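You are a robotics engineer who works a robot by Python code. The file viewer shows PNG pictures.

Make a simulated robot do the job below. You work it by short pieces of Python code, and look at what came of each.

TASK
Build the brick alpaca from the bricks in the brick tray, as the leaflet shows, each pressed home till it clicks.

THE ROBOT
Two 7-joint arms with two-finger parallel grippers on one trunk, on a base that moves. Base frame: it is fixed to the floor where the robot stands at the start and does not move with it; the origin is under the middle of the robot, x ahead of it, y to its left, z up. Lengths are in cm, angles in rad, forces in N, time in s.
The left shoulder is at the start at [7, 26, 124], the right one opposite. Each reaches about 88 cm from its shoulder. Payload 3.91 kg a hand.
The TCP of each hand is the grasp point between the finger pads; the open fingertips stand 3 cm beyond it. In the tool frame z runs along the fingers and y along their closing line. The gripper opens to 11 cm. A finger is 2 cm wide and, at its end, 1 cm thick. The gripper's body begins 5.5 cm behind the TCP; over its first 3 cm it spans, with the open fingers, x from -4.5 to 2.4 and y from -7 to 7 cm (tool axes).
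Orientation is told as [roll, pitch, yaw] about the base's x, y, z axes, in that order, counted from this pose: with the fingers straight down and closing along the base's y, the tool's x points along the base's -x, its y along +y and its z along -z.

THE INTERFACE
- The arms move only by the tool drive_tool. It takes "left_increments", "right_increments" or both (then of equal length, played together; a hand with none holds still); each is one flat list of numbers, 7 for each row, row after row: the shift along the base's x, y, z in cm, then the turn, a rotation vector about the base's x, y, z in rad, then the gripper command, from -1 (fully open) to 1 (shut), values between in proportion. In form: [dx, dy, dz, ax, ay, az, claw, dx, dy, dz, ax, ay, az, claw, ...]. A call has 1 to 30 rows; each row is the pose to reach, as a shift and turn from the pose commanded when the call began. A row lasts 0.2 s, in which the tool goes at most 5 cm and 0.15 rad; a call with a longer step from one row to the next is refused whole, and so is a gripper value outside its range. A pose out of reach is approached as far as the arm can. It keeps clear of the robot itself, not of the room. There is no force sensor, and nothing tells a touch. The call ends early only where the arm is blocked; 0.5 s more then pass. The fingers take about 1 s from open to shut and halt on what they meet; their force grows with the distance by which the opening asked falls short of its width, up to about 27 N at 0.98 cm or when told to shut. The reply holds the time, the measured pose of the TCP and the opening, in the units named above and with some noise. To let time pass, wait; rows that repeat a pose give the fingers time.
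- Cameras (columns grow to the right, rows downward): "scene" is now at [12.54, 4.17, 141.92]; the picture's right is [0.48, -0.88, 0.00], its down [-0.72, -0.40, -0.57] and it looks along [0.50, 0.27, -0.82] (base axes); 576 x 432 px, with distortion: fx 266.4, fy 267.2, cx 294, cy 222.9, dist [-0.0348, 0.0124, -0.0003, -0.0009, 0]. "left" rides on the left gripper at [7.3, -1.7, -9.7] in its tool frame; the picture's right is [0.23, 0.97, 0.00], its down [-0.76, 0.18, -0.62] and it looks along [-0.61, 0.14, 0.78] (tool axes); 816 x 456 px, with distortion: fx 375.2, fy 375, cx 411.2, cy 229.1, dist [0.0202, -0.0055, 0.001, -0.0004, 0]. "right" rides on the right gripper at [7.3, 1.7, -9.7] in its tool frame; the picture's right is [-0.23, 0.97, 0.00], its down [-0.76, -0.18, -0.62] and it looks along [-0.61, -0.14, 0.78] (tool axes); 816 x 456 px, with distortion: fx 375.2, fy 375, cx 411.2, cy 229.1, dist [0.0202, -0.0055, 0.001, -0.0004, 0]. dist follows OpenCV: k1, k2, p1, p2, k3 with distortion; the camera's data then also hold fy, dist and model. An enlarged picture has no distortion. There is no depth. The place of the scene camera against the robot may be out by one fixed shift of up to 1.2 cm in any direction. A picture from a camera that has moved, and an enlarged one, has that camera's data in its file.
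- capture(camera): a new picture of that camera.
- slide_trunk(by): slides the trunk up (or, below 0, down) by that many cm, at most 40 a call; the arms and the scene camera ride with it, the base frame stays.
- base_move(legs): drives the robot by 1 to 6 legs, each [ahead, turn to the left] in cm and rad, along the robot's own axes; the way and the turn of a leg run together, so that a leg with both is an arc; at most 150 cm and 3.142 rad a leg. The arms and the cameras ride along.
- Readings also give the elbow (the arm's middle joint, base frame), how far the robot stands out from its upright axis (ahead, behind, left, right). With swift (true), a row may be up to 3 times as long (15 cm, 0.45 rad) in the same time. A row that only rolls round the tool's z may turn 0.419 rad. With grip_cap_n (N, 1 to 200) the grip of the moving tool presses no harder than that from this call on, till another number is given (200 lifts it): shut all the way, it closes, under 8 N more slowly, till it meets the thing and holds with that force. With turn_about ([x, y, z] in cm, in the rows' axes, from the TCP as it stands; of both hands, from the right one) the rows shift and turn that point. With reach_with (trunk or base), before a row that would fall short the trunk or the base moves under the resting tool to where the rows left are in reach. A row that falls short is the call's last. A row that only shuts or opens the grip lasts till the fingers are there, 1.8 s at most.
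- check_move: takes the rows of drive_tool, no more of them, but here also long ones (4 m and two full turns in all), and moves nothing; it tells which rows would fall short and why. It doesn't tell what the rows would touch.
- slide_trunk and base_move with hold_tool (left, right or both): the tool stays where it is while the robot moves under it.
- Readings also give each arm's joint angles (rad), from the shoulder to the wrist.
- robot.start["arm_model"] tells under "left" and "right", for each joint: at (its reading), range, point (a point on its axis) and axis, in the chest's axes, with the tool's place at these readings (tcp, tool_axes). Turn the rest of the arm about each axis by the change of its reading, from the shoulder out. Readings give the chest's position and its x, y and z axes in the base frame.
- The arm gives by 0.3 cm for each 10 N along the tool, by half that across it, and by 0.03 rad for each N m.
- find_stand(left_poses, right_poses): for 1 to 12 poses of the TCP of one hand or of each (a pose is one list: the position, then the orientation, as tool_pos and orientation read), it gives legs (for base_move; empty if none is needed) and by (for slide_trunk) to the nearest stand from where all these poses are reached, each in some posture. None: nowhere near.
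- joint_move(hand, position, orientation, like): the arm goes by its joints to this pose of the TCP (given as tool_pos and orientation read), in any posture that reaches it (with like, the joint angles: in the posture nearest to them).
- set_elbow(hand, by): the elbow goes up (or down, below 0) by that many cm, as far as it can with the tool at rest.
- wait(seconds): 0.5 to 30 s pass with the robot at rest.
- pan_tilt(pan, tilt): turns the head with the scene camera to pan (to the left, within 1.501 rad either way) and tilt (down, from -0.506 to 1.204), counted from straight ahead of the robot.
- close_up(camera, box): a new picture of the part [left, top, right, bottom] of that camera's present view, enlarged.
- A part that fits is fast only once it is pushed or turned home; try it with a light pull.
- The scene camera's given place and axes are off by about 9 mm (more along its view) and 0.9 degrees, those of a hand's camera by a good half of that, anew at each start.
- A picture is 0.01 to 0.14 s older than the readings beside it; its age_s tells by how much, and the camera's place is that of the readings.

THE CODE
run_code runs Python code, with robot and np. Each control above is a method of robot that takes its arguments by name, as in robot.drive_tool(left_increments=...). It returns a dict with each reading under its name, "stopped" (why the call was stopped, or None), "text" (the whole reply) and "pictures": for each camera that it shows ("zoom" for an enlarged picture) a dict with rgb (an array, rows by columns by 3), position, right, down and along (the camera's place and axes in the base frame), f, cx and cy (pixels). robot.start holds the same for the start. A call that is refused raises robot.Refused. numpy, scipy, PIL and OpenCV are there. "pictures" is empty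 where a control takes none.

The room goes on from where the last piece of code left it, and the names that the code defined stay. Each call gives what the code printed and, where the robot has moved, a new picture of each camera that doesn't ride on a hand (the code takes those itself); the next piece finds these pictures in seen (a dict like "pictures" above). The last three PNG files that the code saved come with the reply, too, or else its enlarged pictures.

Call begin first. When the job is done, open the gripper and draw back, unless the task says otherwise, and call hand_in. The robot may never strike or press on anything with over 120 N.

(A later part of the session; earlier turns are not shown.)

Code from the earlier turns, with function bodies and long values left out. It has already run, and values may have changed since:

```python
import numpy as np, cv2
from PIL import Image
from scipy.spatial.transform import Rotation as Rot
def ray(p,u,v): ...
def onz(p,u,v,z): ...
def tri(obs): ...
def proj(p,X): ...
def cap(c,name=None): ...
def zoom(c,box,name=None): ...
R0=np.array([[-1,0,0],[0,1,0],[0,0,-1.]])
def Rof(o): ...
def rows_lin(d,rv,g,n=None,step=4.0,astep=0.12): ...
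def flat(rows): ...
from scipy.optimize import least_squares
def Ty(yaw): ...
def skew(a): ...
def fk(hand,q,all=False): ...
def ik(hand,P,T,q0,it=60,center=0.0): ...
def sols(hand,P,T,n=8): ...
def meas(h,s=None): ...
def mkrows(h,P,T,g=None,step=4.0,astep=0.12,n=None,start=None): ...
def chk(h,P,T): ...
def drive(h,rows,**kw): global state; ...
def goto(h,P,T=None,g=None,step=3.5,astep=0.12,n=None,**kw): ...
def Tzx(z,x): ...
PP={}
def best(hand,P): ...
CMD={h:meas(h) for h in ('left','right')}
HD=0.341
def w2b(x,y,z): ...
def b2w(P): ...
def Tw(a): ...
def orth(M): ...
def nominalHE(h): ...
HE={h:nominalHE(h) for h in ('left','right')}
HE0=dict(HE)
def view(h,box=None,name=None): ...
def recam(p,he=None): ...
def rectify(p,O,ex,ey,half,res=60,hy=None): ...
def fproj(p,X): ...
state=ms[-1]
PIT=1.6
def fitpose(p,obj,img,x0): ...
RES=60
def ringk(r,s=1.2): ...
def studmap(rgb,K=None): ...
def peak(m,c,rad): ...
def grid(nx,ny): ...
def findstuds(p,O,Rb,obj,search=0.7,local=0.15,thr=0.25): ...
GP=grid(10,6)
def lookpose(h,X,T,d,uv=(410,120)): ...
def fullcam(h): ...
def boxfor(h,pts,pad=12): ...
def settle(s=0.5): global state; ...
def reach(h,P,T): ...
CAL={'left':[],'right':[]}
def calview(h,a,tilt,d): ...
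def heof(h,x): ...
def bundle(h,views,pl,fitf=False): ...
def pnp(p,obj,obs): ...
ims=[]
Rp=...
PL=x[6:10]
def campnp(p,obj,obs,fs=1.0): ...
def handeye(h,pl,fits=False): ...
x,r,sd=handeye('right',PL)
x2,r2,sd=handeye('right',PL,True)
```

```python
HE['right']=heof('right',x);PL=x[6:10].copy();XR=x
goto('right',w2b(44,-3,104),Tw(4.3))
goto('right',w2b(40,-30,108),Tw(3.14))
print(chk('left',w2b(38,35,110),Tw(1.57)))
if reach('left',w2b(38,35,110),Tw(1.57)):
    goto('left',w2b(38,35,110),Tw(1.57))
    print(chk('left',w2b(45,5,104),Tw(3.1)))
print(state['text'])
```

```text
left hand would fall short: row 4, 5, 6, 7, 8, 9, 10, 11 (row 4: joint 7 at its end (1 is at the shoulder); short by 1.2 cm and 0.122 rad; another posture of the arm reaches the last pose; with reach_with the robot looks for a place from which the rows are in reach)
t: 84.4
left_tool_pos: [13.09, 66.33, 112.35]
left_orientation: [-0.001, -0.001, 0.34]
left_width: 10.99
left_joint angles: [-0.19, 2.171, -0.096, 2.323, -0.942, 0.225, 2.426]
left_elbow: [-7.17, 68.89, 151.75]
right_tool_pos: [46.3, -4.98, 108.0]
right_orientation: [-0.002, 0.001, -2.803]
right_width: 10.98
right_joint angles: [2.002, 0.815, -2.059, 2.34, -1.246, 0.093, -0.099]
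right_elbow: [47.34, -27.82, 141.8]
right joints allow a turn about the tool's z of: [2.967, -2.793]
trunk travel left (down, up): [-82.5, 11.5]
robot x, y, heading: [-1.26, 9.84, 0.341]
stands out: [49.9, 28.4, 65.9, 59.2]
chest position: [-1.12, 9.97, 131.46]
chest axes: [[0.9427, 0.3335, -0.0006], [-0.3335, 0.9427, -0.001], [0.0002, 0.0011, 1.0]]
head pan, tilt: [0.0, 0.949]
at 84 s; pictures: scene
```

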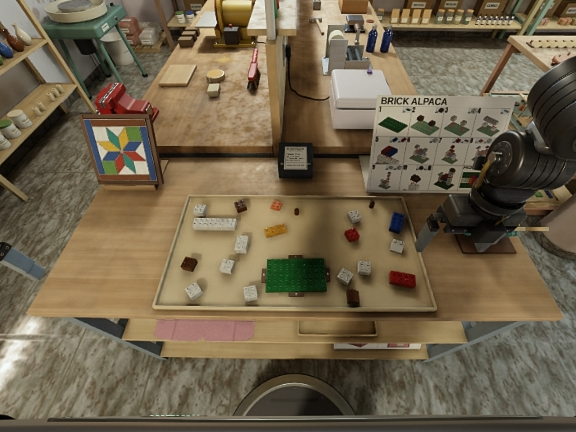

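```python
for P,a in ((w2b(42,45,108),-1.57),(w2b(44,30,106),-1.57),(w2b(45,20,106),-2.0),(w2b(45,5,104),-2.5)):
    print(b2w(P),chk('left',P,Tw(a)))
print(sols('left',[42,30,-24],Ty(np.pi),12)[:3])
```

```text
[ 42.  45. 108.] every row is in reach
[ 44.  30. 106.] every row is in reach
[ 45.  20. 106.] left hand would fall short: row 13, 14 (row 13: joint 1, 2 at its end (1 is at the shoulder); short by 1.9 cm and 0.105 rad; another posture of the arm reaches the last pose; with reach_with the robot looks for a place from which the rows are in reach)
[ 45.   5. 104.] left hand would fall short: row 11, 12, 13, 14, 15, 16, 17 (row 11: joint 1, 2 at its end (1 is at the shoulder); short by 2.8 cm and 0.14 rad; another posture of the arm reaches the last pose; with reach_with the robot looks for a place from which the rows are in reach)
[(np.float64(0.2641538384008064), array([ 2.0429,  0.7589, -2.1767,  2.2491, -1.1551,  0.1005, -0.1631]), array([33.8076, 50.1737, 11.7287])), (np.float64(0.26415383839988005), array([ 2.0429,  0.7589, -2.1767,  2.2491, -1.1551,  0.1005, -0.1631]), array([33.8076, 50.1737, 11.7287])), (np.float64(0.11506474020212121), array([-0.991 ,  2.4506,  0.7753,  2.2509, -0.9966,  0.1066, -0.158 ]), array([33.7462, 48.4214, 14.9131]))]
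at 84 s; pictures: scene
```

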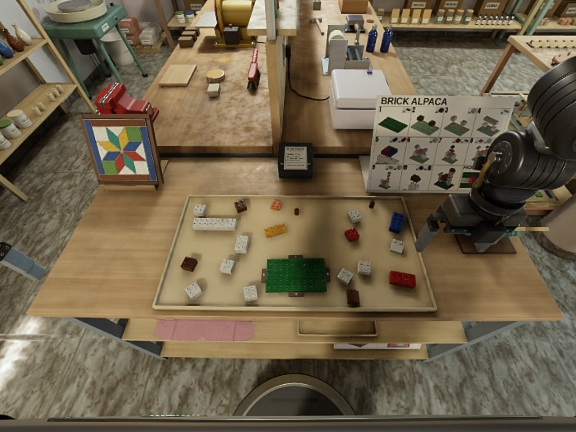

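```python
goto('left',w2b(32,54,112),Tw(-1.4));goto('left',w2b(32,56,112),Tw(-2.6))
qa=np.array(state['left_joint angles']);print(qa)
cz=state['chest position'][2]
for Pw in ([36,50,112],[32,56,112],[42,35,110]):
    qb,e=ik('left',np.array(Pw)-[0,0,cz],Ty(-2.6),np.array([2.04,0.76,-2.18,2.25,-1.15,0.1,0.3]),center=0.02);print(Pw,qb,e)
    print(np.array([np.r_[fk('left',qa+(qb-qa)*s)[0]+[0,0,cz],fk('left',qa+(qb-qa)*s,True)[2][3]+[0,0,cz]] for s in np.linspace(0,1,7)]).round(0))
```

```text
[-0.093  2.171 -0.356  2.124 -0.88   0.291 -0.454]
[36, 50, 112] [ 2.599   1.2863 -2.5656  2.1545 -1.4475  0.2104 -0.2808] 0.0005763623225811829
[[ 32.  56. 112.  12.  58. 152.]
 [ 27.  57. 109.   4.  61. 146.]
 [ 26.  54. 105.   2.  63. 139.]
 [ 29.  49. 103.   4.  64. 133.]
 [ 32.  46. 103.  10.  64. 131.]
 [ 35.  46. 106.  14.  63. 134.]
 [ 36.  50. 112.  16.  62. 141.]]
[32, 56, 112] [ 2.8981  1.5236 -2.5656  2.0815 -1.4661  0.1861 -0.5246] 14.90666860464664
[[ 32.  56. 112.  12.  58. 152.]
 [ 28.  59. 112.   3.  60. 147.]
 [ 27.  58. 109.  -1.  62. 140.]
 [ 30.  54. 107.  -0.  63. 133.]
 [ 34.  51. 107.   4.  64. 130.]
 [ 38.  49. 111.   8.  64. 131.]
 [ 40.  51. 116.  10.  64. 134.]]
[42, 35, 110] [ 2.1524  0.8864 -2.2277  2.2221 -1.2094  0.1723  0.2186] 1.7763568394002505e-14
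[[ 32.  56. 112.  12.  58. 152.]
 [ 29.  54. 107.   6.  62. 144.]
 [ 30.  48. 103.   6.  64. 136.]
 [ 33.  41. 101.  11.  64. 130.]
 [ 36.  34. 102.  19.  62. 129.]
 [ 39.  32. 105.  27.  58. 135.]
 [ 42.  35. 110.  30.  54. 144.]]
at 90 s; pictures: scene
```

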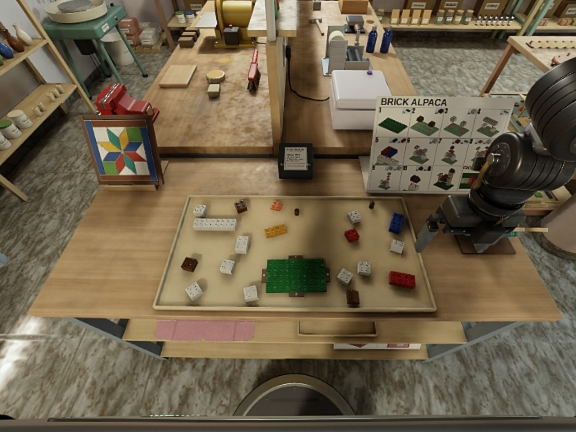

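```python
def jmove(h,P,a,like):
    global state
    try:
        state=robot.joint_move(hand=h,position=[float(v) for v in P],orientation=[0,0,float((HD+a+np.pi)%(2*np.pi)-np.pi)],like=[float(v) for v in like])
        CMD[h]=(np.array(P,float),Tw(a));print(state['text']);return True
    except robot.Refused as e: print(e);return False
jmove('left',w2b(42,35,110),-2.6,qb)
```

```text
t: 94.3
left_tool_pos: [26.51, 56.83, 109.89]
left_orientation: [-0.001, -0.001, -2.253]
left_width: 10.99
left_joint angles: [2.1, 0.909, -2.154, 2.225, -1.26, 0.162, 0.222]
left_elbow: [8.69, 71.28, 143.13]
right_tool_pos: [46.29, -5.22, 108.05]
right_orientation: [-0.003, 0.001, -2.802]
right_width: 10.98
right_joint angles: [1.995, 0.812, -2.072, 2.337, -1.237, 0.079, -0.103]
right_elbow: [47.37, -27.5, 141.98]
trunk travel left (down, up): [-82.5, 11.5]
robot x, y, heading: [-1.26, 9.84, 0.341]
stands out: [49.9, 28.4, 62.0, 59.3]
chest position: [-1.29, 10.02, 131.83]
chest axes: [[0.9427, 0.3335, 0.0], [-0.3335, 0.9427, 0.0], [0.0, 0.0, 1.0]]
head pan, tilt: [0.0, 0.949]
at 94 s; pictures: scene
```

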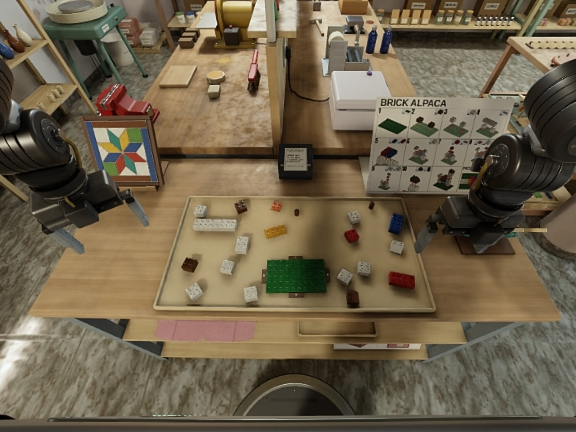

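```python
goto('left',w2b(46,12,104),Tw(3.14))
_view=view
def view(h,box=None,name=None):
    p=_view(h,box,name);p['cmd']=CMD[h];return p
for a,tl,d in [(3.14,(0,0),22),(3.14,(0,0.4),24),(3.14,(0.3,0),26),(3.14,(-0.3,-0.1),26),(3.9,(0,0),25),(4.71,(0,0),22),(4.71,(0,0),30),(4.71,(0,0.35),24),(5.4,(0,0),24),(3.9,(0,0.1),32),(2.4,(0,0),24),(1.57,(0,0),22),(1.57,(0,0.35),26),(1.57,(0,0),30),(0.9,(0,0),24),(1.57,(0,0),24),(3.0,(0,0),26)]:
    calview('left',a,tl,d)
def overlay(h):
    ims=[];Rp=Rot.from_euler('z',PL[3]).as_matrix()
    for p in CAL[h][:16]:
        im=rectify(p,PL[:3],Rp[:,0],-Rp[:,1],9.5,16,6.5).copy()
        for g in GP: cv2.circle(im,(int(152+g[0]*16),int(104+g[1]*16)),1,(255,0,0),-1)
        ims.append(im)
    while len(ims)<16: ims.append(ims[0]*0)
    Image.fromarray(np.vstack([np.hstack(ims[i*4:i*4+4]) for i in range(4)])).save('z.png')
overlay('left')
```

```text
3.14 (0, 0) 22 [45.6114 -0.3328 94.1583] 59 [-0.0064  0.0098 -0.1083]
3.14 (0, 0.4) 24 [41.351  -0.1612 95.665 ] 60 [ 0.1061 -0.0771 -0.075 ]
3.14 (0.3, 0) 26 [47.0858 -4.2683 97.348 ] 56 [-0.0521 -0.0044  0.012 ]
3.14 (-0.3, -0.1) 26 [48.4928  4.1729 96.7828] 60 [-0.0451  0.0899 -0.0328]
3.9 (0, 0) 25 [45.9222  1.209  96.9342] 55 [ 0.0463 -0.1372 -0.0642]
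4.71 (0, 0) 22 [44.5921  0.4714 94.1583] 51 [-0.0269  0.0728 -0.1283]
4.71 (0, 0) 30 [ 43.9402   3.4343 101.5608] 58 [-0.0416  0.0286 -0.1508]
4.71 (0, 0.35) 24 [44.4187 -3.1768 95.8172] 52 [ 0.1065  0.039  -0.0472]
5.4 (0, 0) 24 [43.4389  0.662  96.0089] 57 [ 0.0537  0.1089 -0.0489]
3.9 (0, 0.1) 32 [ 45.947    2.0268 103.7725] 59 [ 0.0364 -0.0761 -0.1325]
2.4 (0, 0) 24 [46.1029 -1.3546 96.0089] 57 [-0.0313 -0.0216 -0.0689]
1.57 (0, 0) 22 [44.8081 -1.3527 94.1583] 50 [-0.0504 -0.0303 -0.0383]
1.57 (0, 0.35) 26 [45.1404  2.2348 97.8094] 53 [-0.0239  0.0676 -0.0994]
1.57 (0, 0) 30 [ 45.4647  -4.3145 101.5608] 57 [ 0.0402  0.0014 -0.1308]
0.9 (0, 0) 24 [43.8871 -1.9054 96.0089] 54 [-0.0173  0.1485 -0.0889]
1.57 (0, 0) 24 [44.9722 -2.0932 96.0089] 51 [-0.0128 -0.0674 -0.0689]
3.0 (0, 0) 26 [47.1299 -0.3438 97.8595] 60 [-0.0012  0.0824 -0.1595]
at 137 s; pictures: scene, z.png
```

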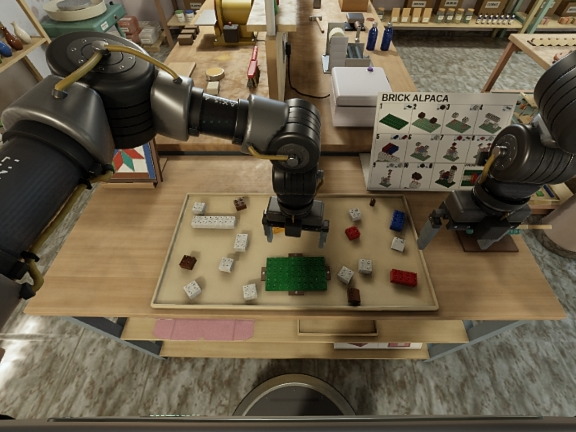

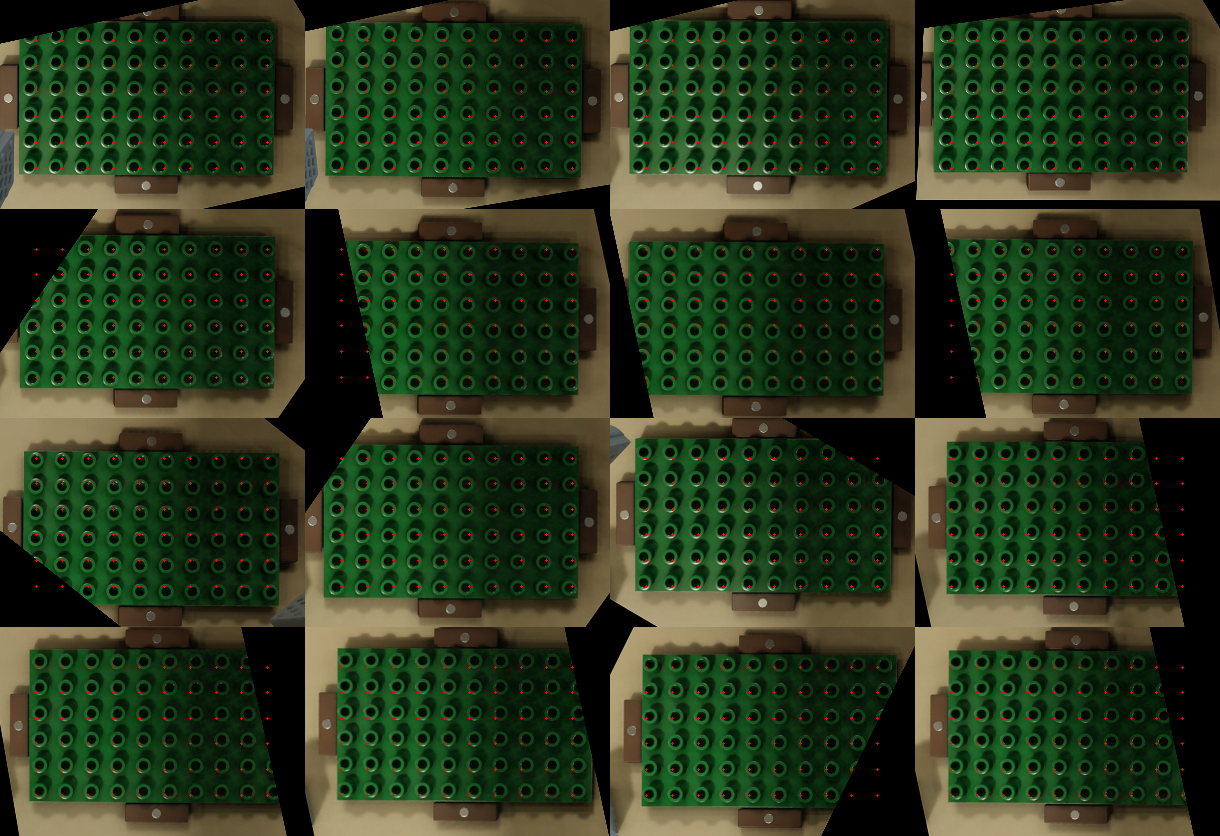

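```python
for it in range(2):
    x,r,sd=handeye('left',PL);HE['left']=heof('left',x)
    Rp=Rot.from_euler('z',x[9]).as_matrix()
    for p in CAL['left']:
        recam(p);p['obs']=findstuds(p,x[6:9],Rp,GP,search=0.5,local=0.12,thr=0.6)
x,r,sd=handeye('left',PL);HE['left']=heof('left',x);XL=x
print(x,XR,sd,r.std(0),sep='\n')
Rp=Rot.from_euler('z',x[9]).as_matrix()@Rot.from_rotvec([x[10],x[11],0]).as_matrix()
t,Rh=HE['left'];E=[]
for p in CAL['left']:
    tv,Rv,_=campnp(p,GP,p['obs']);Rc=Rp@Rv.T;C=x[6:9]-Rc@tv;T=Rc@Rh.T;P=C-T@t
    E.append(np.r_[P-p['cmd'][0],Rot.from_matrix(T@p['cmd'][1].T).as_rotvec()])
E=np.array(E);print(E,E.mean(0),E.std(0))
```

```text
[-0.1931  0.1991  0.3605 -0.0074  0.0021  0.0007 41.0437 24.3694 83.6424 -1.2188  0.0025  0.0007  0.    ]
[-0.742   0.0296  0.4295 -0.0025  0.0055  0.0004 41.013  24.3834 83.5015 -1.2141  0.0024  0.0012  0.    ]
[0.019  0.0239 0.0833 0.0004 0.0012 0.0017 0.0155 0.0155 0.0834 0.0021 0.0004 0.0004 0.    ]
[0.0383 0.066  0.0498 0.0019 0.002  0.0013]
[[ 0.0368 -0.0619 -0.0889 -0.0021  0.0035  0.0036]
 [ 0.0898 -0.0681 -0.0338 -0.0035  0.0006 -0.0026]
 [-0.0564 -0.05   -0.0671 -0.0029 -0.0012  0.003 ]
 [-0.0429 -0.0111 -0.0948  0.0056 -0.0024 -0.005 ]
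 [ 0.0762 -0.0438 -0.042   0.0029  0.      0.0001]
 [ 0.0069  0.0158 -0.1102  0.006  -0.      0.001 ]
 [ 0.0048  0.0194 -0.1878  0.0065 -0.0008  0.0013]
 [ 0.0407  0.0212 -0.0689  0.0015 -0.0022  0.003 ]
 [-0.0083  0.0555 -0.1071  0.0031 -0.0001 -0.0017]
 [ 0.0568 -0.0239 -0.0718 -0.0027  0.0023 -0.0034]
 [ 0.0043  0.0331 -0.1315 -0.0004  0.0012 -0.0027]
 [-0.0214  0.0555 -0.079   0.0023  0.0005  0.0034]
 [-0.0417  0.0956 -0.0008  0.0024 -0.0029 -0.0014]
 [-0.0333  0.0428 -0.0785 -0.0024 -0.0016 -0.001 ]
 [-0.0489  0.052  -0.0736  0.0013 -0.003  -0.0007]
 [ 0.013   0.0634 -0.0319 -0.0023  0.0004  0.0009]
 [ 0.0523  0.0351 -0.1404 -0.0056  0.0003 -0.002 ]] [ 0.0076  0.0136 -0.0828  0.0006 -0.0003 -0.0002] [0.044  0.0471 0.0436 0.0035 0.0017 0.0025]
at 137 s; pictures: none, as the robot has not moved
```

```python
PL=np.array([41.03,24.376,83.57,-1.2165]);Rp=Rot.from_euler('z',PL[3]).as_matrix()
def gcmd(w): return float(np.clip(1-2*w/11.0,-1,1))
def grip(h,w=None,g=None,n=2,**kw):
    g=gcmd(w) if g is None else g
    drive(h,[[0,0,0,0,0,0,g]]*n,**kw);return state[h+'_width']
def toolpts(p,pts): P,T=p['tool'];return np.array(pts,float)@T.T+P
def draw(im,p,pts,col=(255,0,0),closed=True):
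    uv=fproj(p,np.array(pts,float));cv2.polylines(im,[np.round(uv*16).astype(np.int32)],closed,col,1,cv2.LINE_AA,4)
print(grip('left',4.0));settle()
p=view('left',[310,70,520,290]);im=p['rgb'].copy();w=state['left_width']/2;print(w)
for s in (1,-1):
    draw(im,p,toolpts(p,[[1,s*w,3],[-1,s*w,3],[-1,s*w,-3],[1,s*w,-3]]))
    draw(im,p,toolpts(p,[[1,s*w,3],[1,s*(w+1),3],[1,s*(w+1),0]]),closed=False)
Image.fromarray(im).save('z.png')
p2=view('left',[400,80,520,200]);im=p2['rgb'].copy()
for s in (1,-1):
    draw(im,p2,toolpts(p2,[[1,s*w,3],[-1,s*w,3],[-1,s*w,-3],[1,s*w,-3]]))
    draw(im,p2,toolpts(p2,[[1,s*w,3],[1,s*(w+1),3],[1,s*(w+1),0]]),closed=False)
Image.fromarray(im).save('z2.png')
```

```text
4.04
2.02
at 138 s; pictures: scene, z.png, z2.png
```

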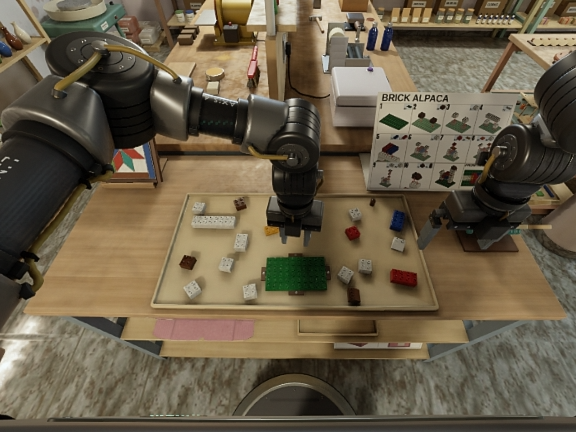

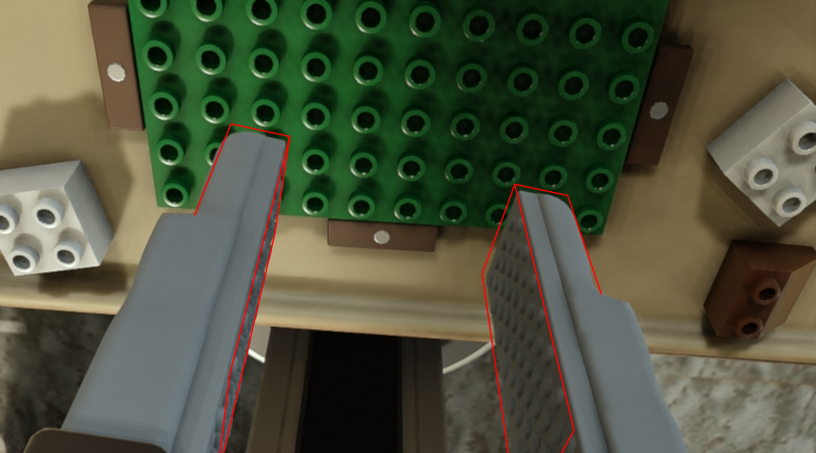

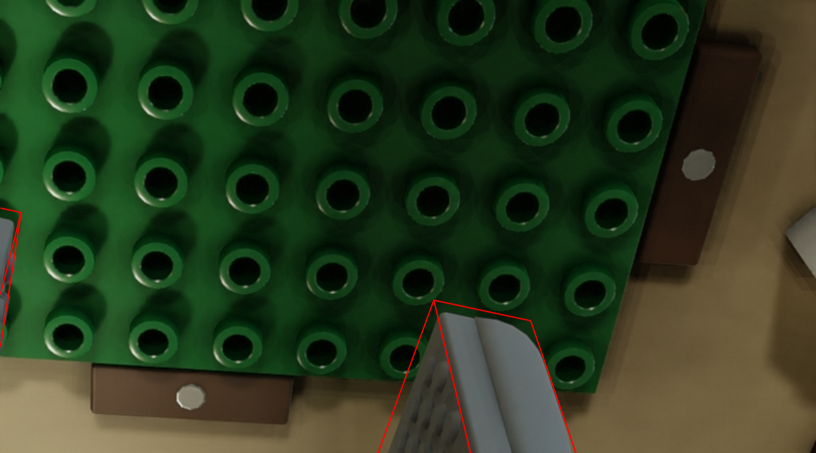

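```python
def Rz(a): return Rot.from_euler('z',a).as_matrix()
ZT=85.0
def coarse(p,C,obj,search=2.0,yaws=None,sym=np.pi):
    half=search+np.linalg.norm(obj[:,:2],axis=1).max()+0.7
    im=rectify(p,np.array(C,float),np.array([1.,0,0]),np.array([0,1.,0]),half,RES);m=cv2.GaussianBlur(np.maximum(studmap(im),0)**2,(0,0),2.5)
    c0=int(half*RES);n=int(search*RES);b=(-1,)
    for a in (np.arange(0,sym,0.02) if yaws is None else yaws):
        acc=0
        for o in obj@Rz(a).T:
            i,j=np.round(c0+o[:2]*RES).astype(int);acc=acc+np.sqrt(m[j-n:j+n+1,i-n:i+n+1])
        j,i=np.unravel_index(acc.argmax(),acc.shape)
        if acc[j,i]>b[0]: b=(acc[j,i],a,(i-n)/RES,(j-n)/RES)
    return np.r_[C[0]+b[2],C[1]+b[3],C[2],b[1]],b[0]/len(obj)
def fit4(views,obj,x0,fixz=False):
    def f(x):
        X=obj@Rz(x[3]).T+np.r_[x[:2],x0[2] if fixz else x[2]]
        return np.concatenate([(fproj(p,X[[a[0] for a in p['obs']]])-np.array([a[1] for a in p['obs']])).ravel() for p in views]+[[1e-3*(x[2]-x0[2]),1e-3*(x[3]-x0[3])]])
    s=least_squares(f,x0);return s.x,s.fun.std()
def drawbrick(im,p,O,Rb,nx,ny,hgt=1.92,col=(255,0,0),obj=None):
    a,b=nx*PIT/2-0.01,ny*PIT/2-0.01;th=np.linspace(0,2*np.pi,25)
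    for o in (grid(nx,ny) if obj is None else obj):
        draw(im,p,(o+0.28*np.c_[np.cos(th),np.sin(th),0*th])@Rb.T+O,col)
    for zz in (-SH,-SH-hgt):
        draw(im,p,np.array([[a,b,zz],[-a,b,zz],[-a,-b,zz],[a,-b,zz]])@Rb.T+O,col)
SH=0.45
def lookat(h,X,a,d=20,r=3.5,uv=(410,110),name=None):
    T=Tw(a);P=lookpose(h,X,T,d,uv)
    if not goto(h,P,T): return None
    settle();return view(h,boxfor(h,[X+np.array([i,j,0])*r for i in (-1,1) for j in (-1,1)],4),name)
grip('left',g=-1)
G22=grid(2,2);vs=[]
C=np.r_[PP['b2'][:2],ZT]
for a in (3.14,4.7,1.57):
    p=lookat('left',C,a,d=21);x,s=coarse(p,C,G22,sym=np.pi/2)
    p['obs']=findstuds(p,x[:3],Rz(x[3]),G22,search=0.2);vs.append(p);print(x,s,[round(o[2],2) for o in p['obs']],fit4([p],G22,x))
x,e=fit4(vs,G22,x);print(x,e)
for i,p in enumerate(vs):
    x1,e=fit4([p],G22,x);im=p['rgb'].copy();drawbrick(im,p,x1[:3],Rz(x1[3]),2,2,col=(0,255,0));Image.fromarray(im).save(f'z{i}.png')
```

```text
[33.9694 53.1731 85.      0.08  ] 0.6271721 [0.81, 0.81, 0.81, 0.82] (array([33.9333, 53.1475, 84.8491,  0.0934]), np.float64(0.03314452707523414))
[33.8861 53.2565 85.      0.08  ] 0.617751 [0.79, 0.79, 0.81, 0.8] (array([33.9184, 53.2142, 84.8693,  0.092 ]), np.float64(0.0369181192242195))
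[33.9194 53.0565 85.      0.08  ] 0.6608673 [0.82, 0.81, 0.82, 0.82] (array([33.9063, 53.0796, 84.9205,  0.0923]), np.float64(0.023796652220961258))
[33.9099 53.1503 84.7722  0.0921] 0.8850082128748012
at 152 s; pictures: scene, z0.png, z1.png, z2.png
```

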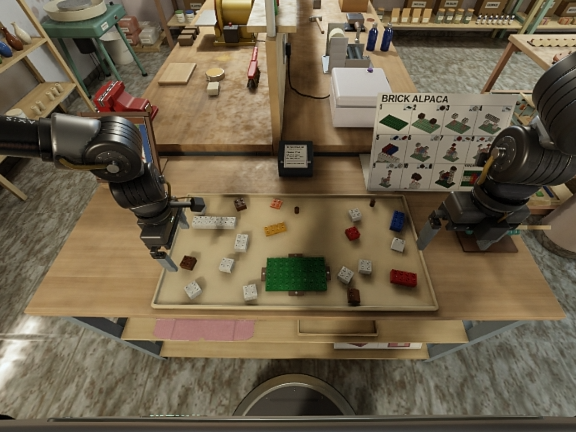

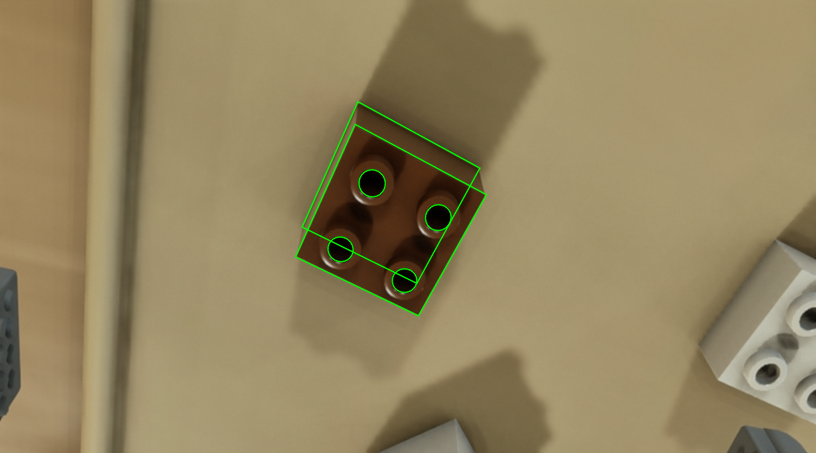

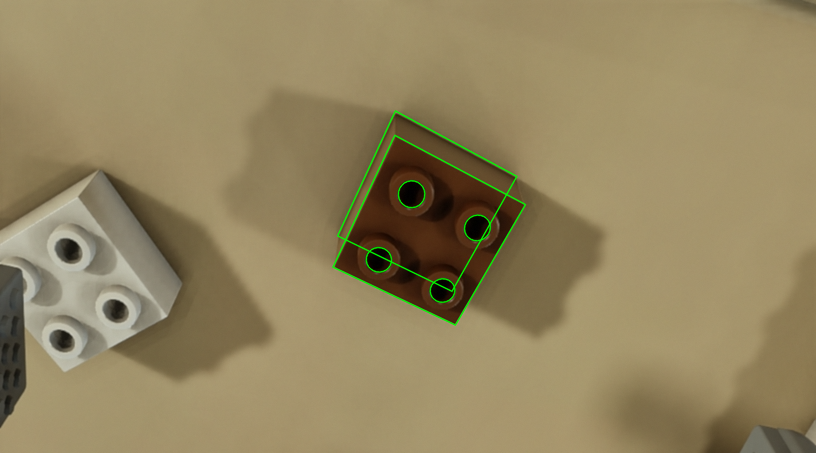

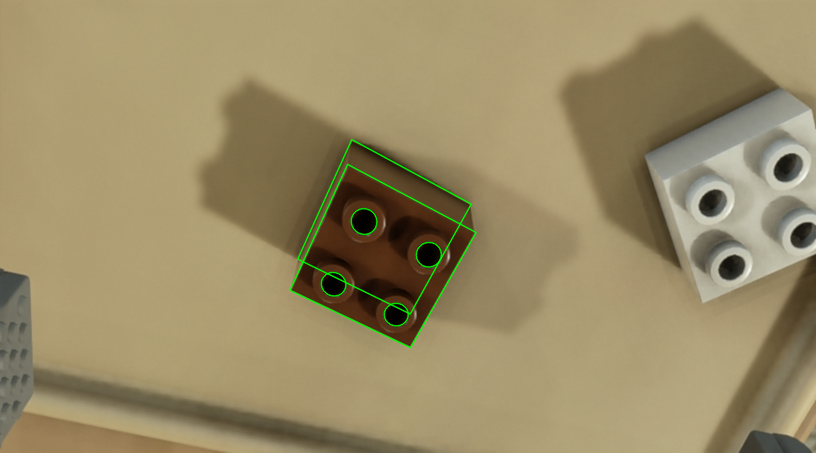

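```python
def joint():
    D={h:[(p['tool'],)+campnp(p,GP,p['obs'])[:2] for p in CAL[h] if len(p['obs'])>20] for h in CAL}
    def f(x):
        Rq=Rz(x[15])@Rot.from_rotvec([x[16],x[17],0]).as_matrix();r=[]
        for h,xx in (('left',x[:6]),('right',x[6:12])):
            t,Rh=heof(h,xx)
            for (P,T),tv,Rv in D[h]:
                r.append(np.r_[(P+T@(t+Rh@tv)-x[12:15])/0.06,Rot.from_matrix(T@Rh@Rv@Rq.T).as_rotvec()/0.0018])
        return np.array(r).ravel()
    s=least_squares(f,np.r_[XL[:6],XR[:6],PL,0,0]);return s.x,s.fun.reshape(-1,6).std(0)
XJ,e=joint();print(XJ,e)
HE['left']=heof('left',XJ[:6]);HE['right']=heof('right',XJ[6:12]);PL=XJ[12:16].copy()
Rp=Rz(PL[3])
FLOOR=PL[2]-SH-0.64;print(FLOOR, FLOOR+2.37)
def Tb(yaw): return Ty(yaw)
def measure_brick(h,key,obj,a,hgt=1.92,sym=np.pi,d=20,search=2.0,nxy=None,name='z0.png'):
    C=np.r_[PP[key][:2],FLOOR+hgt+SH];r=np.linalg.norm(obj[:,:2],axis=1).max()+2.4
    p=lookat(h,C,a,d=d,r=r);x,s=coarse(p,C,obj,search=search,sym=sym)
    p['obs']=findstuds(p,x[:3],Rz(x[3]),obj,search=0.2);x1,e=fit4([p],obj,x);x2,e2=fit4([p],obj,x,True);x2[2]=x[2]
    print(key,'score',round(s,2),len(p['obs']),'free',x1,round(e,2),'fixz',x2,round(e2,2),'W',b2w(x2[:3])[:2],'a',round(x2[3]-HD,3))
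    im=p['rgb'].copy()
    if nxy: drawbrick(im,p,x1[:3],Rz(x1[3]),*nxy,hgt=hgt,col=(0,255,0),obj=obj)
    Image.fromarray(im).save(name);PP[key]=x2[:3].copy();BY[key]=x2[3];return x2
BY={}
x=measure_brick('left','b2',G22,1.4,sym=np.pi/2,nxy=(2,2))
def pre_pick(h,key,yaw,w,tip=0.75,off=(0,0),hover=3.0):
    T=Tb(yaw);P=np.r_[PP[key][:2],FLOOR+tip+3.0]+T@np.array([off[0],off[1],0])
    goto(h,P+[0,0,hover],T,g=gcmd(w));settle();return P,T
P,T=pre_pick('left','b2',BY['b2']+np.pi/2,5.2)
p=view('left',[300,20,520,240],'z1.png');print(state['left_width'],meas('left')[0]-CMD['left'][0])
```

```text
[-0.2064  0.1787  0.4309 -0.0074  0.0035 -0.0013 -0.7373  0.0465  0.3621 -0.0025  0.0043  0.0023 41.0291 24.377  83.5701 -1.2164  0.0024  0.001 ] [0.9791 1.0181 0.8926 1.1246 1.0659 0.7296]
82.4800909868639 84.8500909868639
b2 score 0.67 4 free [33.9624 53.0939 84.9433  0.0953] 0.02 fixz [33.9499 53.1295 84.8501  0.0953] 0.17 W [47.6564 29.0122] a -0.246
5.16 [ 0.1001 -0.0095 -0.0101]
at 155 s; pictures: scene, z0.png, z1.png
```

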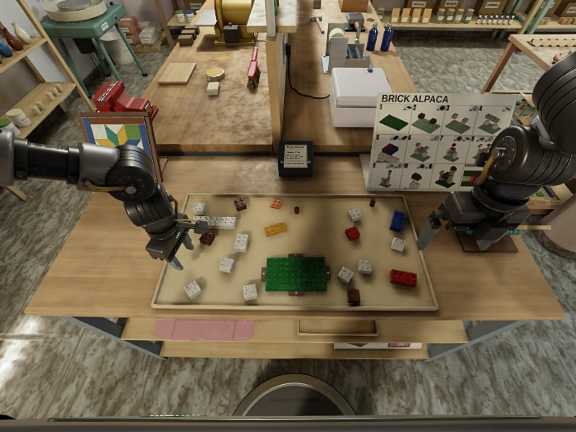

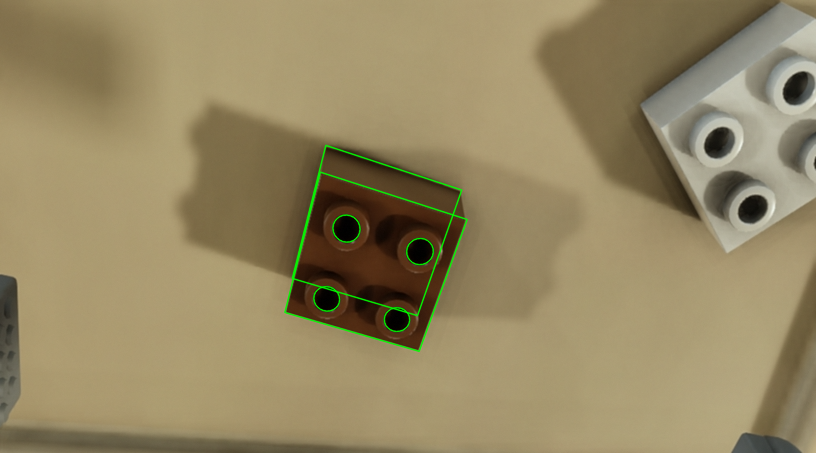

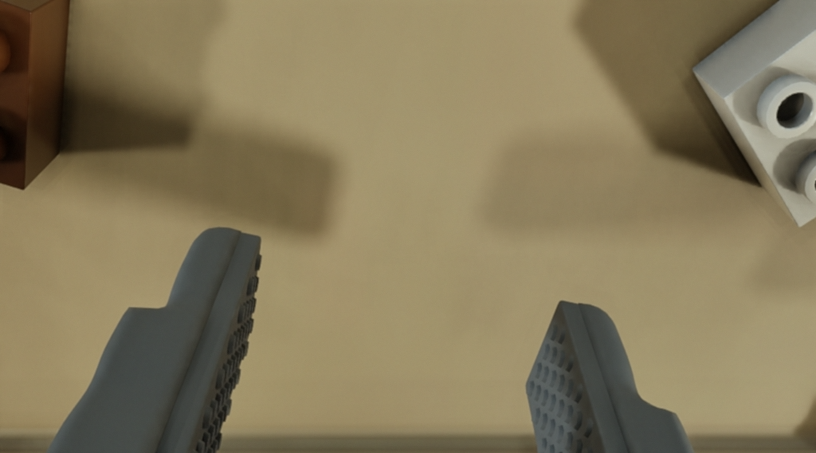

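```python
print(state['text']);print(b2w(CMD['left'][0]))
cap('left','l.png');zoom('scene',[140,180,280,310],'z.png')
```

```text
t: 155.2
left_tool_pos: [34.05, 53.12, 89.22]
left_orientation: [0.002, -0.004, 1.671]
left_width: 5.16
left_joint angles: [1.585, 0.627, -2.189, 1.808, -0.977, -0.124, -2.241]
left_elbow: [20.31, 66.58, 129.14]
right_tool_pos: [46.41, -5.45, 108.09]
right_orientation: [-0.003, 0.003, -2.802]
right_width: 10.98
right_joint angles: [2.03, 0.813, -2.068, 2.344, -1.244, 0.115, -0.098]
right_elbow: [46.8, -27.79, 141.75]
trunk travel left (down, up): [-81.9, 12.1]
robot x, y, heading: [-1.26, 9.84, 0.341]
stands out: [54.2, 28.4, 54.3, 59.4]
chest position: [-1.17, 9.98, 130.56]
chest axes: [[0.9428, 0.3335, -0.0001], [-0.3335, 0.9428, 0.0002], [0.0001, -0.0002, 1.0]]
head pan, tilt: [0.0, 0.949]
[47.6564 29.0122 89.2301]
at 155 s; pictures: l.png, z.png
```

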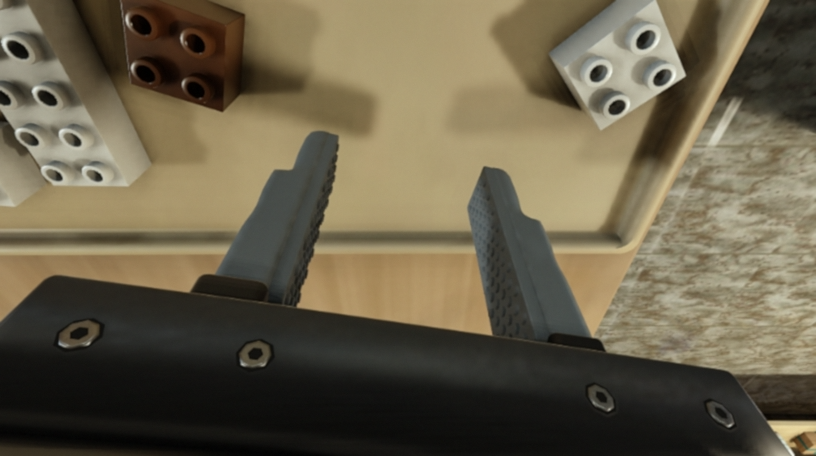

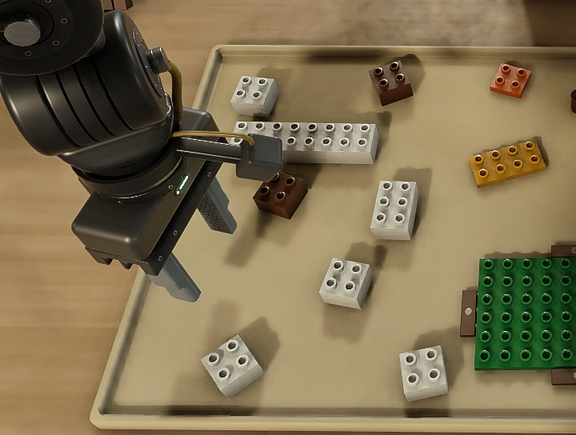

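```python
p=view('left');PP['b2']=onz(p,170,57,84.85);print(b2w(PP['b2']))
goto('left',CMD['left'][0]+[0,0,5],step=1.5)
x=measure_brick('left','b2',G22,1.4,sym=np.pi/2,nxy=(2,2))
cap('left','l.png')
```

```text
[55.699  25.2363 84.85  ]
b2 score 0.66 4 free [42.6872 52.3371 84.9472  1.5583] 0.03 fixz [42.672  52.3715 84.8501  1.5583] 0.18 W [55.6228 25.381 ] a 1.217
at 158 s; pictures: scene, z0.png, l.png
```

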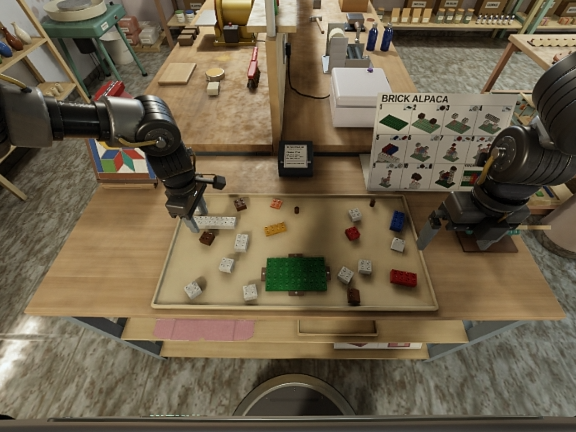

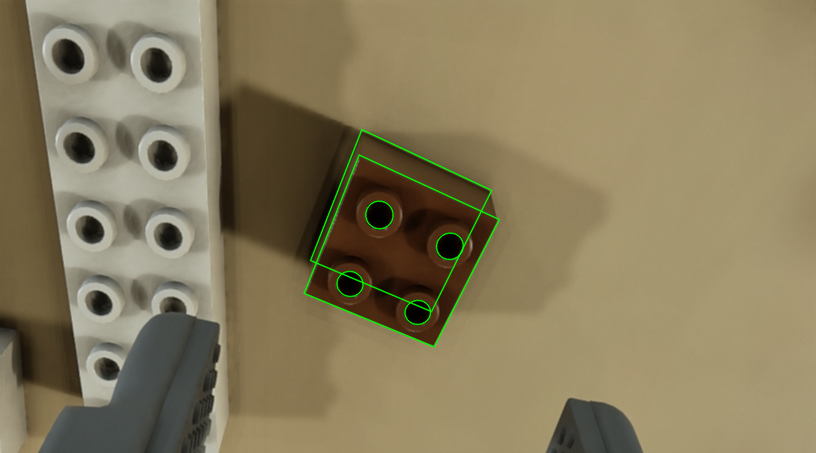

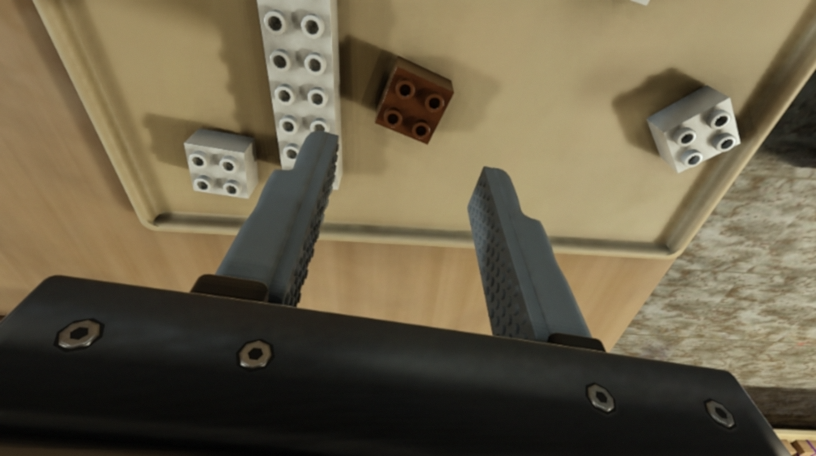

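```python
def pre_pick(h,key,yaw,w,tip=0.75,off=(0,0),hover=3.0):
    T=Tb(yaw);P=np.r_[PP[key][:2],FLOOR+tip+3.0]+T@np.array([off[0],off[1],0])
    z0=max(CMD[h][0][2],P[2]+hover)
    goto(h,np.r_[P[:2],z0],T,g=gcmd(w))
    goto(h,P+[0,0,hover],T,step=1.5);settle();return P,T
def recheck(h,key,obj,hgt=1.92,nxy=None,name='z1.png'):
    C=np.r_[PP[key][:2],FLOOR+hgt+SH];r=np.linalg.norm(obj[:,:2],axis=1).max()+2.4
    p=view(h,boxfor(h,[C+np.array([i,j,0])*r for i in (-1,1) for j in (-1,1)],4))
    x=np.r_[C,BY[key]];p['obs']=findstuds(p,C,Rz(x[3]),obj,search=0.5,thr=0.45)
    im=p['rgb'].copy()
    if nxy: drawbrick(im,p,x[:3],Rz(x[3]),*nxy,hgt=hgt,col=(0,255,0),obj=obj)
    Image.fromarray(im).save(name)
    if len(p['obs'])<min(2,len(obj)): print('NOT FOUND',key);return None
    x2,e=fit4([p],obj,x,True);x2[2]=x[2];print('recheck',len(p['obs']),x2-x,round(e,2));return x2
P,T=pre_pick('left','b2',BY['b2']+np.pi/2,5.2)
x=recheck('left','b2',G22,nxy=(2,2))
```

```text
recheck 4 [-0.0381  0.0123  0.      0.0002] 0.11
at 163 s; pictures: scene, z1.png
```

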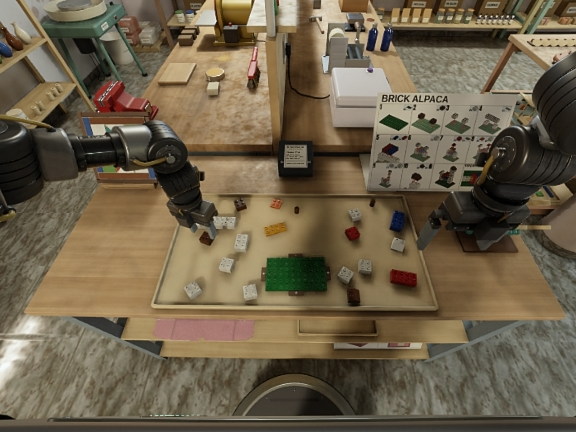

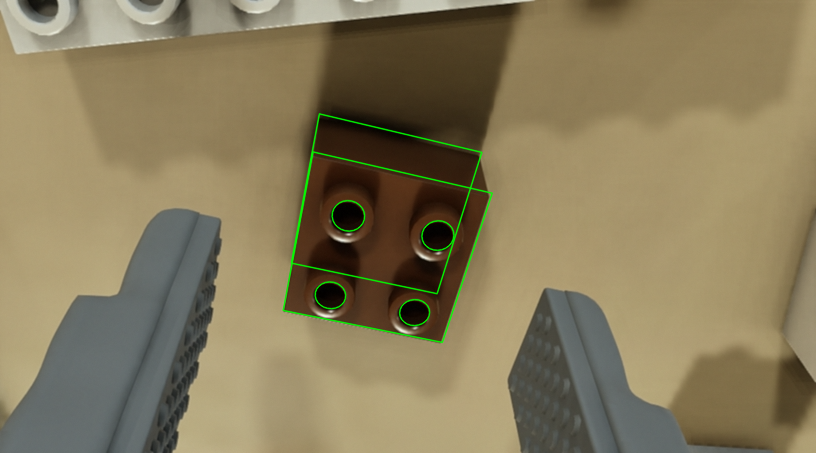

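```python
HELD={}
def toolview(h,box,name=None):
    p=view(h,box,name);q=dict(p);q['tool']=(np.zeros(3),np.eye(3));return recam(q)
def toolcam(h):
    q=fullcam(h);q['tool']=(np.zeros(3),np.eye(3));return recam(q)
def measure_held(h,nx,ny,hgt=1.92,tip=0.75,off=(0,0),obj=None,name='z1.png',O0=None,search=0.5,quiet=False):
    obj=grid(nx,ny) if obj is None else obj
    O=np.array([-off[0],-off[1],3.0+tip-hgt-SH]) if O0 is None else O0;Rb=R0.copy()
    cs=np.array([[i*(nx*.8+.3),j*(ny*.8+.3),k] for i in (-1,1) for j in (-1,1) for k in (0,-SH-hgt)])@Rb.T+O
    uv=fproj(toolcam(h),cs);a=uv.min(0)-6;b=uv.max(0)+6
    p=toolview(h,[int(max(0,a[0])),int(max(0,a[1])),int(b[0]),int(min(b[1],300))])
    x=np.zeros(6)
    for it in range(2):
        obs=findstuds(p,O+x[:3],Rb@Rot.from_rotvec(x[3:]).as_matrix(),obj,search=search if it==0 else 0.1,thr=0.5)
        if len(obs)==0: Image.fromarray(p['rgb']).save(name);print('no studs seen');return None
        ks=[o[0] for o in obs];uv=np.array([o[1] for o in obs])
        def f(x,st=0.006):
            X=obj[ks]@(Rb@Rot.from_rotvec(x[3:]).as_matrix()).T+O+x[:3]
            return np.r_[(fproj(p,X)-uv).ravel()/0.2,x[3:5]/st,x[5]/0.02,x[2]/0.1]
        s=least_squares(f,x);x=s.x
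    xf=least_squares(lambda x:f(x,1.0),x).x
    Oh=O+x[:3];Rh=Rb@Rot.from_rotvec(x[3:]).as_matrix()
    im=p['rgb'].copy();drawbrick(im,p,Oh,Rh,nx,ny,hgt,(0,255,0),obj);Image.fromarray(im).save(name)
    if not quiet: print('held',len(obs),'O',Oh,'rot',x[3:],'free tilt',xf[3:5],'res',round(s.fun[:-4].std()*0.2,2),'w',state[h+'_width'])
    return dict(O=Oh,R=Rh,nx=nx,ny=ny,hgt=hgt,obj=obj,n=len(obs))
def do_pick(h,P,lift=5.0,**kw):
    goto(h,P,step=1.0);grip(h,g=1,n=1,**kw);settle();print('width',state[h+'_width'],meas(h)[0]-P)
    goto(h,P+[0,0,lift],step=1.5);settle()
do_pick('left',P)
HELD['left']=measure_held('left',2,2)
```

```text
width 3.06 [0.148  0.0485 0.0599]
held 4 O [-0.0703  0.0145  1.3261] rot [-0.0042 -0.0097  0.0004] free tilt [-0.0055 -0.0126] res 0.11 w 3.06
at 167 s; pictures: scene, z1.png
```

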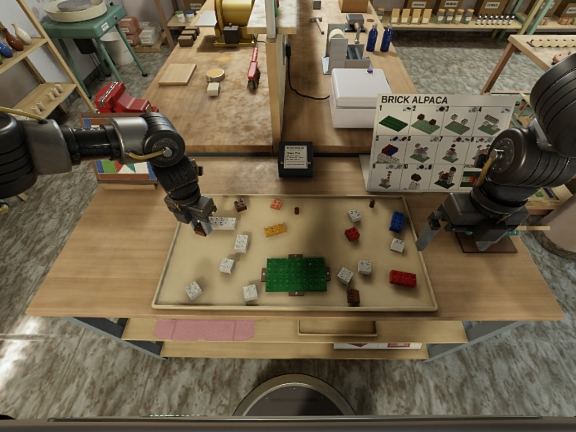

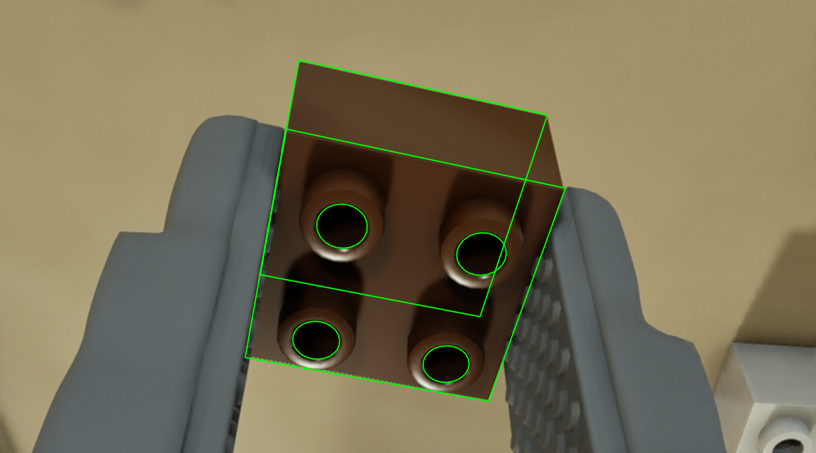

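```python
MODEL=[dict(name='plate',c=np.array([0,0,0.]),nx=10,ny=6,hgt=0.64,obj=GP)]
def p2b(X): return np.array(X,float)@Rp.T+PL[:3]
def b2p(X): return (np.array(X,float)-PL[:3])@Rp
def boxof(m,studs=False):
    hx,hy=m['nx']*.8,m['ny']*.8
    return m['c']+[-hx,-hy,-SH-m['hgt']],m['c']+[hx,hy,0 if studs else -SH]
def hit(o,X,lo,hi):
    d=X-o;d=np.where(np.abs(d)<1e-9,1e-9,d);t1=(lo-o)/d;t2=(hi-o)/d
    a=np.minimum(t1,t2).max(-1);b=np.maximum(t1,t2).min(-1);return (a<b)&(a<1)&(b>0)
def visible_studs(h,pose,width,held):
    P,T=pose;C=P+T@HE[h][0];Cp=b2p(C)
    S=np.vstack([m['obj']+m['c'] for m in MODEL]);own=np.concatenate([[i]*len(m['obj']) for i,m in enumerate(MODEL)])
    th=np.linspace(0,2*np.pi,8,endpoint=False);X=S[:,None,:]+0.42*np.c_[np.cos(th),np.sin(th),0*th][None]+[0,0,0.02]
    bad=np.zeros(X.shape[:2],bool)
    for i,m in enumerate(MODEL[1:],1):
        bad|=hit(Cp,X,*boxof(m,True))&(own!=i)[:,None]
    Xt=(p2b(X)-P)@T;Ct=HE[h][0];w=width/2
    bx=[([-1.05,w-0.05,0],[1.05,w+1.05,3.05]),([-1.05,-w-1.05,0],[1.05,-w+0.05,3.05]),([-1.1,w-.05,-6],[1.1,w+2.2,0.1]),([-1.1,-w-2.2,-6],[1.1,-w+.05,0.1]),([-4.5,-7.5,-9],[2.5,7.5,-5.4])]
    if held:
        O=held['O'];hx,hy=held['nx']*.8+.05,held['ny']*.8+.05;bx.append((O+[-hx,-hy,0],O+[hx,hy,SH+held['hgt']]))
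    for lo,hi in bx: bad|=hit(Ct,Xt,np.array(lo),np.array(hi))
    ok=~bad.any(1);return S[ok],own[ok]
def detect_one(p,X,local):
    half=local+0.5;im=rectify(p,X,Rp[:,0],Rp[:,1],half,RES);m=studmap(im);c0=np.array([int(half*RES)]*2)
    c,s=peak(m,c0,local*RES);xy=(c-c0)/RES
    return fproj(p,X+Rp[:,0]*xy[0]+Rp[:,1]*xy[1])[0],s
def localize(h,held=None,name='z0.png',near=None,quiet=False):
    pose0=meas(h);S,own=visible_studs(h,pose0,state[h+'_width'],held)
    uv=fproj(fullcam(h),p2b(S));ok=(uv[:,0]>10)&(uv[:,0]<806)&(uv[:,1]>8)&(uv[:,1]<300);S,own,uv=S[ok],own[ok],uv[ok]
    if len(S)<3: print('too few studs',len(S));return pose0,None
    a=np.minimum(uv.min(0)-16,[370,90]);b=np.maximum(uv.max(0)+16,[450,190])
    p=view(h,[int(max(0,a[0])),int(max(0,a[1])),int(min(816,b[0])),int(min(456,b[1]))])
    tip=pose0[0]+pose0[1]@[0,0,3.]
    def poseof(x):
        Rx=Rot.from_rotvec(x[3:]).as_matrix();return tip+x[:3]+Rx@(pose0[0]-tip),Rx@pose0[1]
    x=np.zeros(6);H,W=p['rgb'].shape[:2]
    for loc in (0.3,0.1):
        p['tool']=poseof(x);recam(p);D=[detect_one(p,X,loc) for X in p2b(S)]
        U=np.array([d[0] for d in D]);sc=np.array([d[1] for d in D]);k=(sc>0.55)&(U[:,0]>15)&(U[:,0]<W-15)&(U[:,1]>15)&(U[:,1]<H-15)
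        if k.sum()<3: print('too few found',k.sum(),len(S));Image.fromarray(p['rgb']).save(name);return pose0,None
        def f(x):
            q=dict(p);q['tool']=poseof(x);recam(q)
            return np.r_[(fproj(q,p2b(S[k]))-U[k]).ravel()/0.3,x[:3]/0.1,x[3:]/0.003]
        s=least_squares(f,x,loss='soft_l1');x=s.x
    p['tool']=poseof(x);recam(p);r=(fproj(p,p2b(S[k]))-U[k])
    im=p['rgb'].copy();th=np.linspace(0,2*np.pi,25)
    for X in S[k]: draw(im,p,p2b(X+0.28*np.c_[np.cos(th),np.sin(th),0*th]),(255,0,255))
    Image.fromarray(im).save(name)
    info=dict(p=p,S=S[k],own=own[k],r=r,x=x)
    if not quiet: print('loc',int(k.sum()),'/',len(S),'dx',x.round(3),'rms',r.std().round(2),{MODEL[i]['name']:(int((own[k]==i).sum()),r[own[k]==i].mean(0).round(1).tolist()) for i in set(own[k]) if i>0})
    return poseof(x),info
def want_pose(held,c,k,dz):
    Rb=Rp@Rz(k*np.pi/2);T=Rb@held['R'].T;return p2b(np.array(c,float)+[0,0,dz])-T@held['O'],T
def brick_err(pose,held,c,k):
    P,T=pose;return b2p(P+T@held['O'])-c,Rot.from_matrix(Rp.T@T@held['R']@Rz(k*np.pi/2).T).as_rotvec()
def servo(h,c,k,dz,iters=3,tol=0.02):
    held=HELD[h]
    for i in range(iters+1):
        pose,info=localize(h,held,quiet=i>0 and i<iters);e,er=brick_err(pose,held,c,k);print('  err',e.round(3),er.round(4))
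        if info is None: return False
        if i==iters or (np.abs(e[:2]).max()<tol and abs(e[2]-dz)<0.06 and np.abs(er).max()<0.004): return True
        Pw,Tw_=want_pose(held,c,k,dz)
        goto(h,CMD[h][0]+Pw-pose[0],Tw_@pose[1].T@CMD[h][1],step=0.8);settle()
def cx(col): return (col-4.5)*PIT
def transit(h,P,T,zsafe,step=3.0):
    p0=CMD[h][0]
    if p0[2]<zsafe-0.2: goto(h,np.r_[p0[:2],zsafe],step=2.5)
    ok=goto(h,np.r_[P[:2],max(zsafe,P[2])],T,step=step)
    if ok and P[2]<zsafe: ok=goto(h,P,T,step=1.5)
    settle();return ok
c=np.array([cx(1.5),0,1.92]);k=2
Pw,Tw_=want_pose(HELD['left'],c,k,2.0)
transit('left',Pw,Tw_,92)
servo('left',c,k,0.8)
```

```text
loc 18 / 18 dx [ 0.034 -0.057 -0.006 -0.003 -0.002 -0.001] rms 0.24 {}
  err [0.02  0.026 1.956] [ 0.0006 -0.009  -0.0013]
  err [ 0.021 -0.013  0.822] [ 0.0005  0.0007 -0.0011]
  err [-0.062  0.022  0.788] [ 0.0001  0.0001 -0.0009]
loc 18 / 18 dx [-0.01  -0.022 -0.062 -0.004 -0.001 -0.   ] rms 0.38 {}
  err [0.056 0.027 0.771] [-0.0001 -0.     -0.0011]
at 176 s; pictures: scene, z0.png
```

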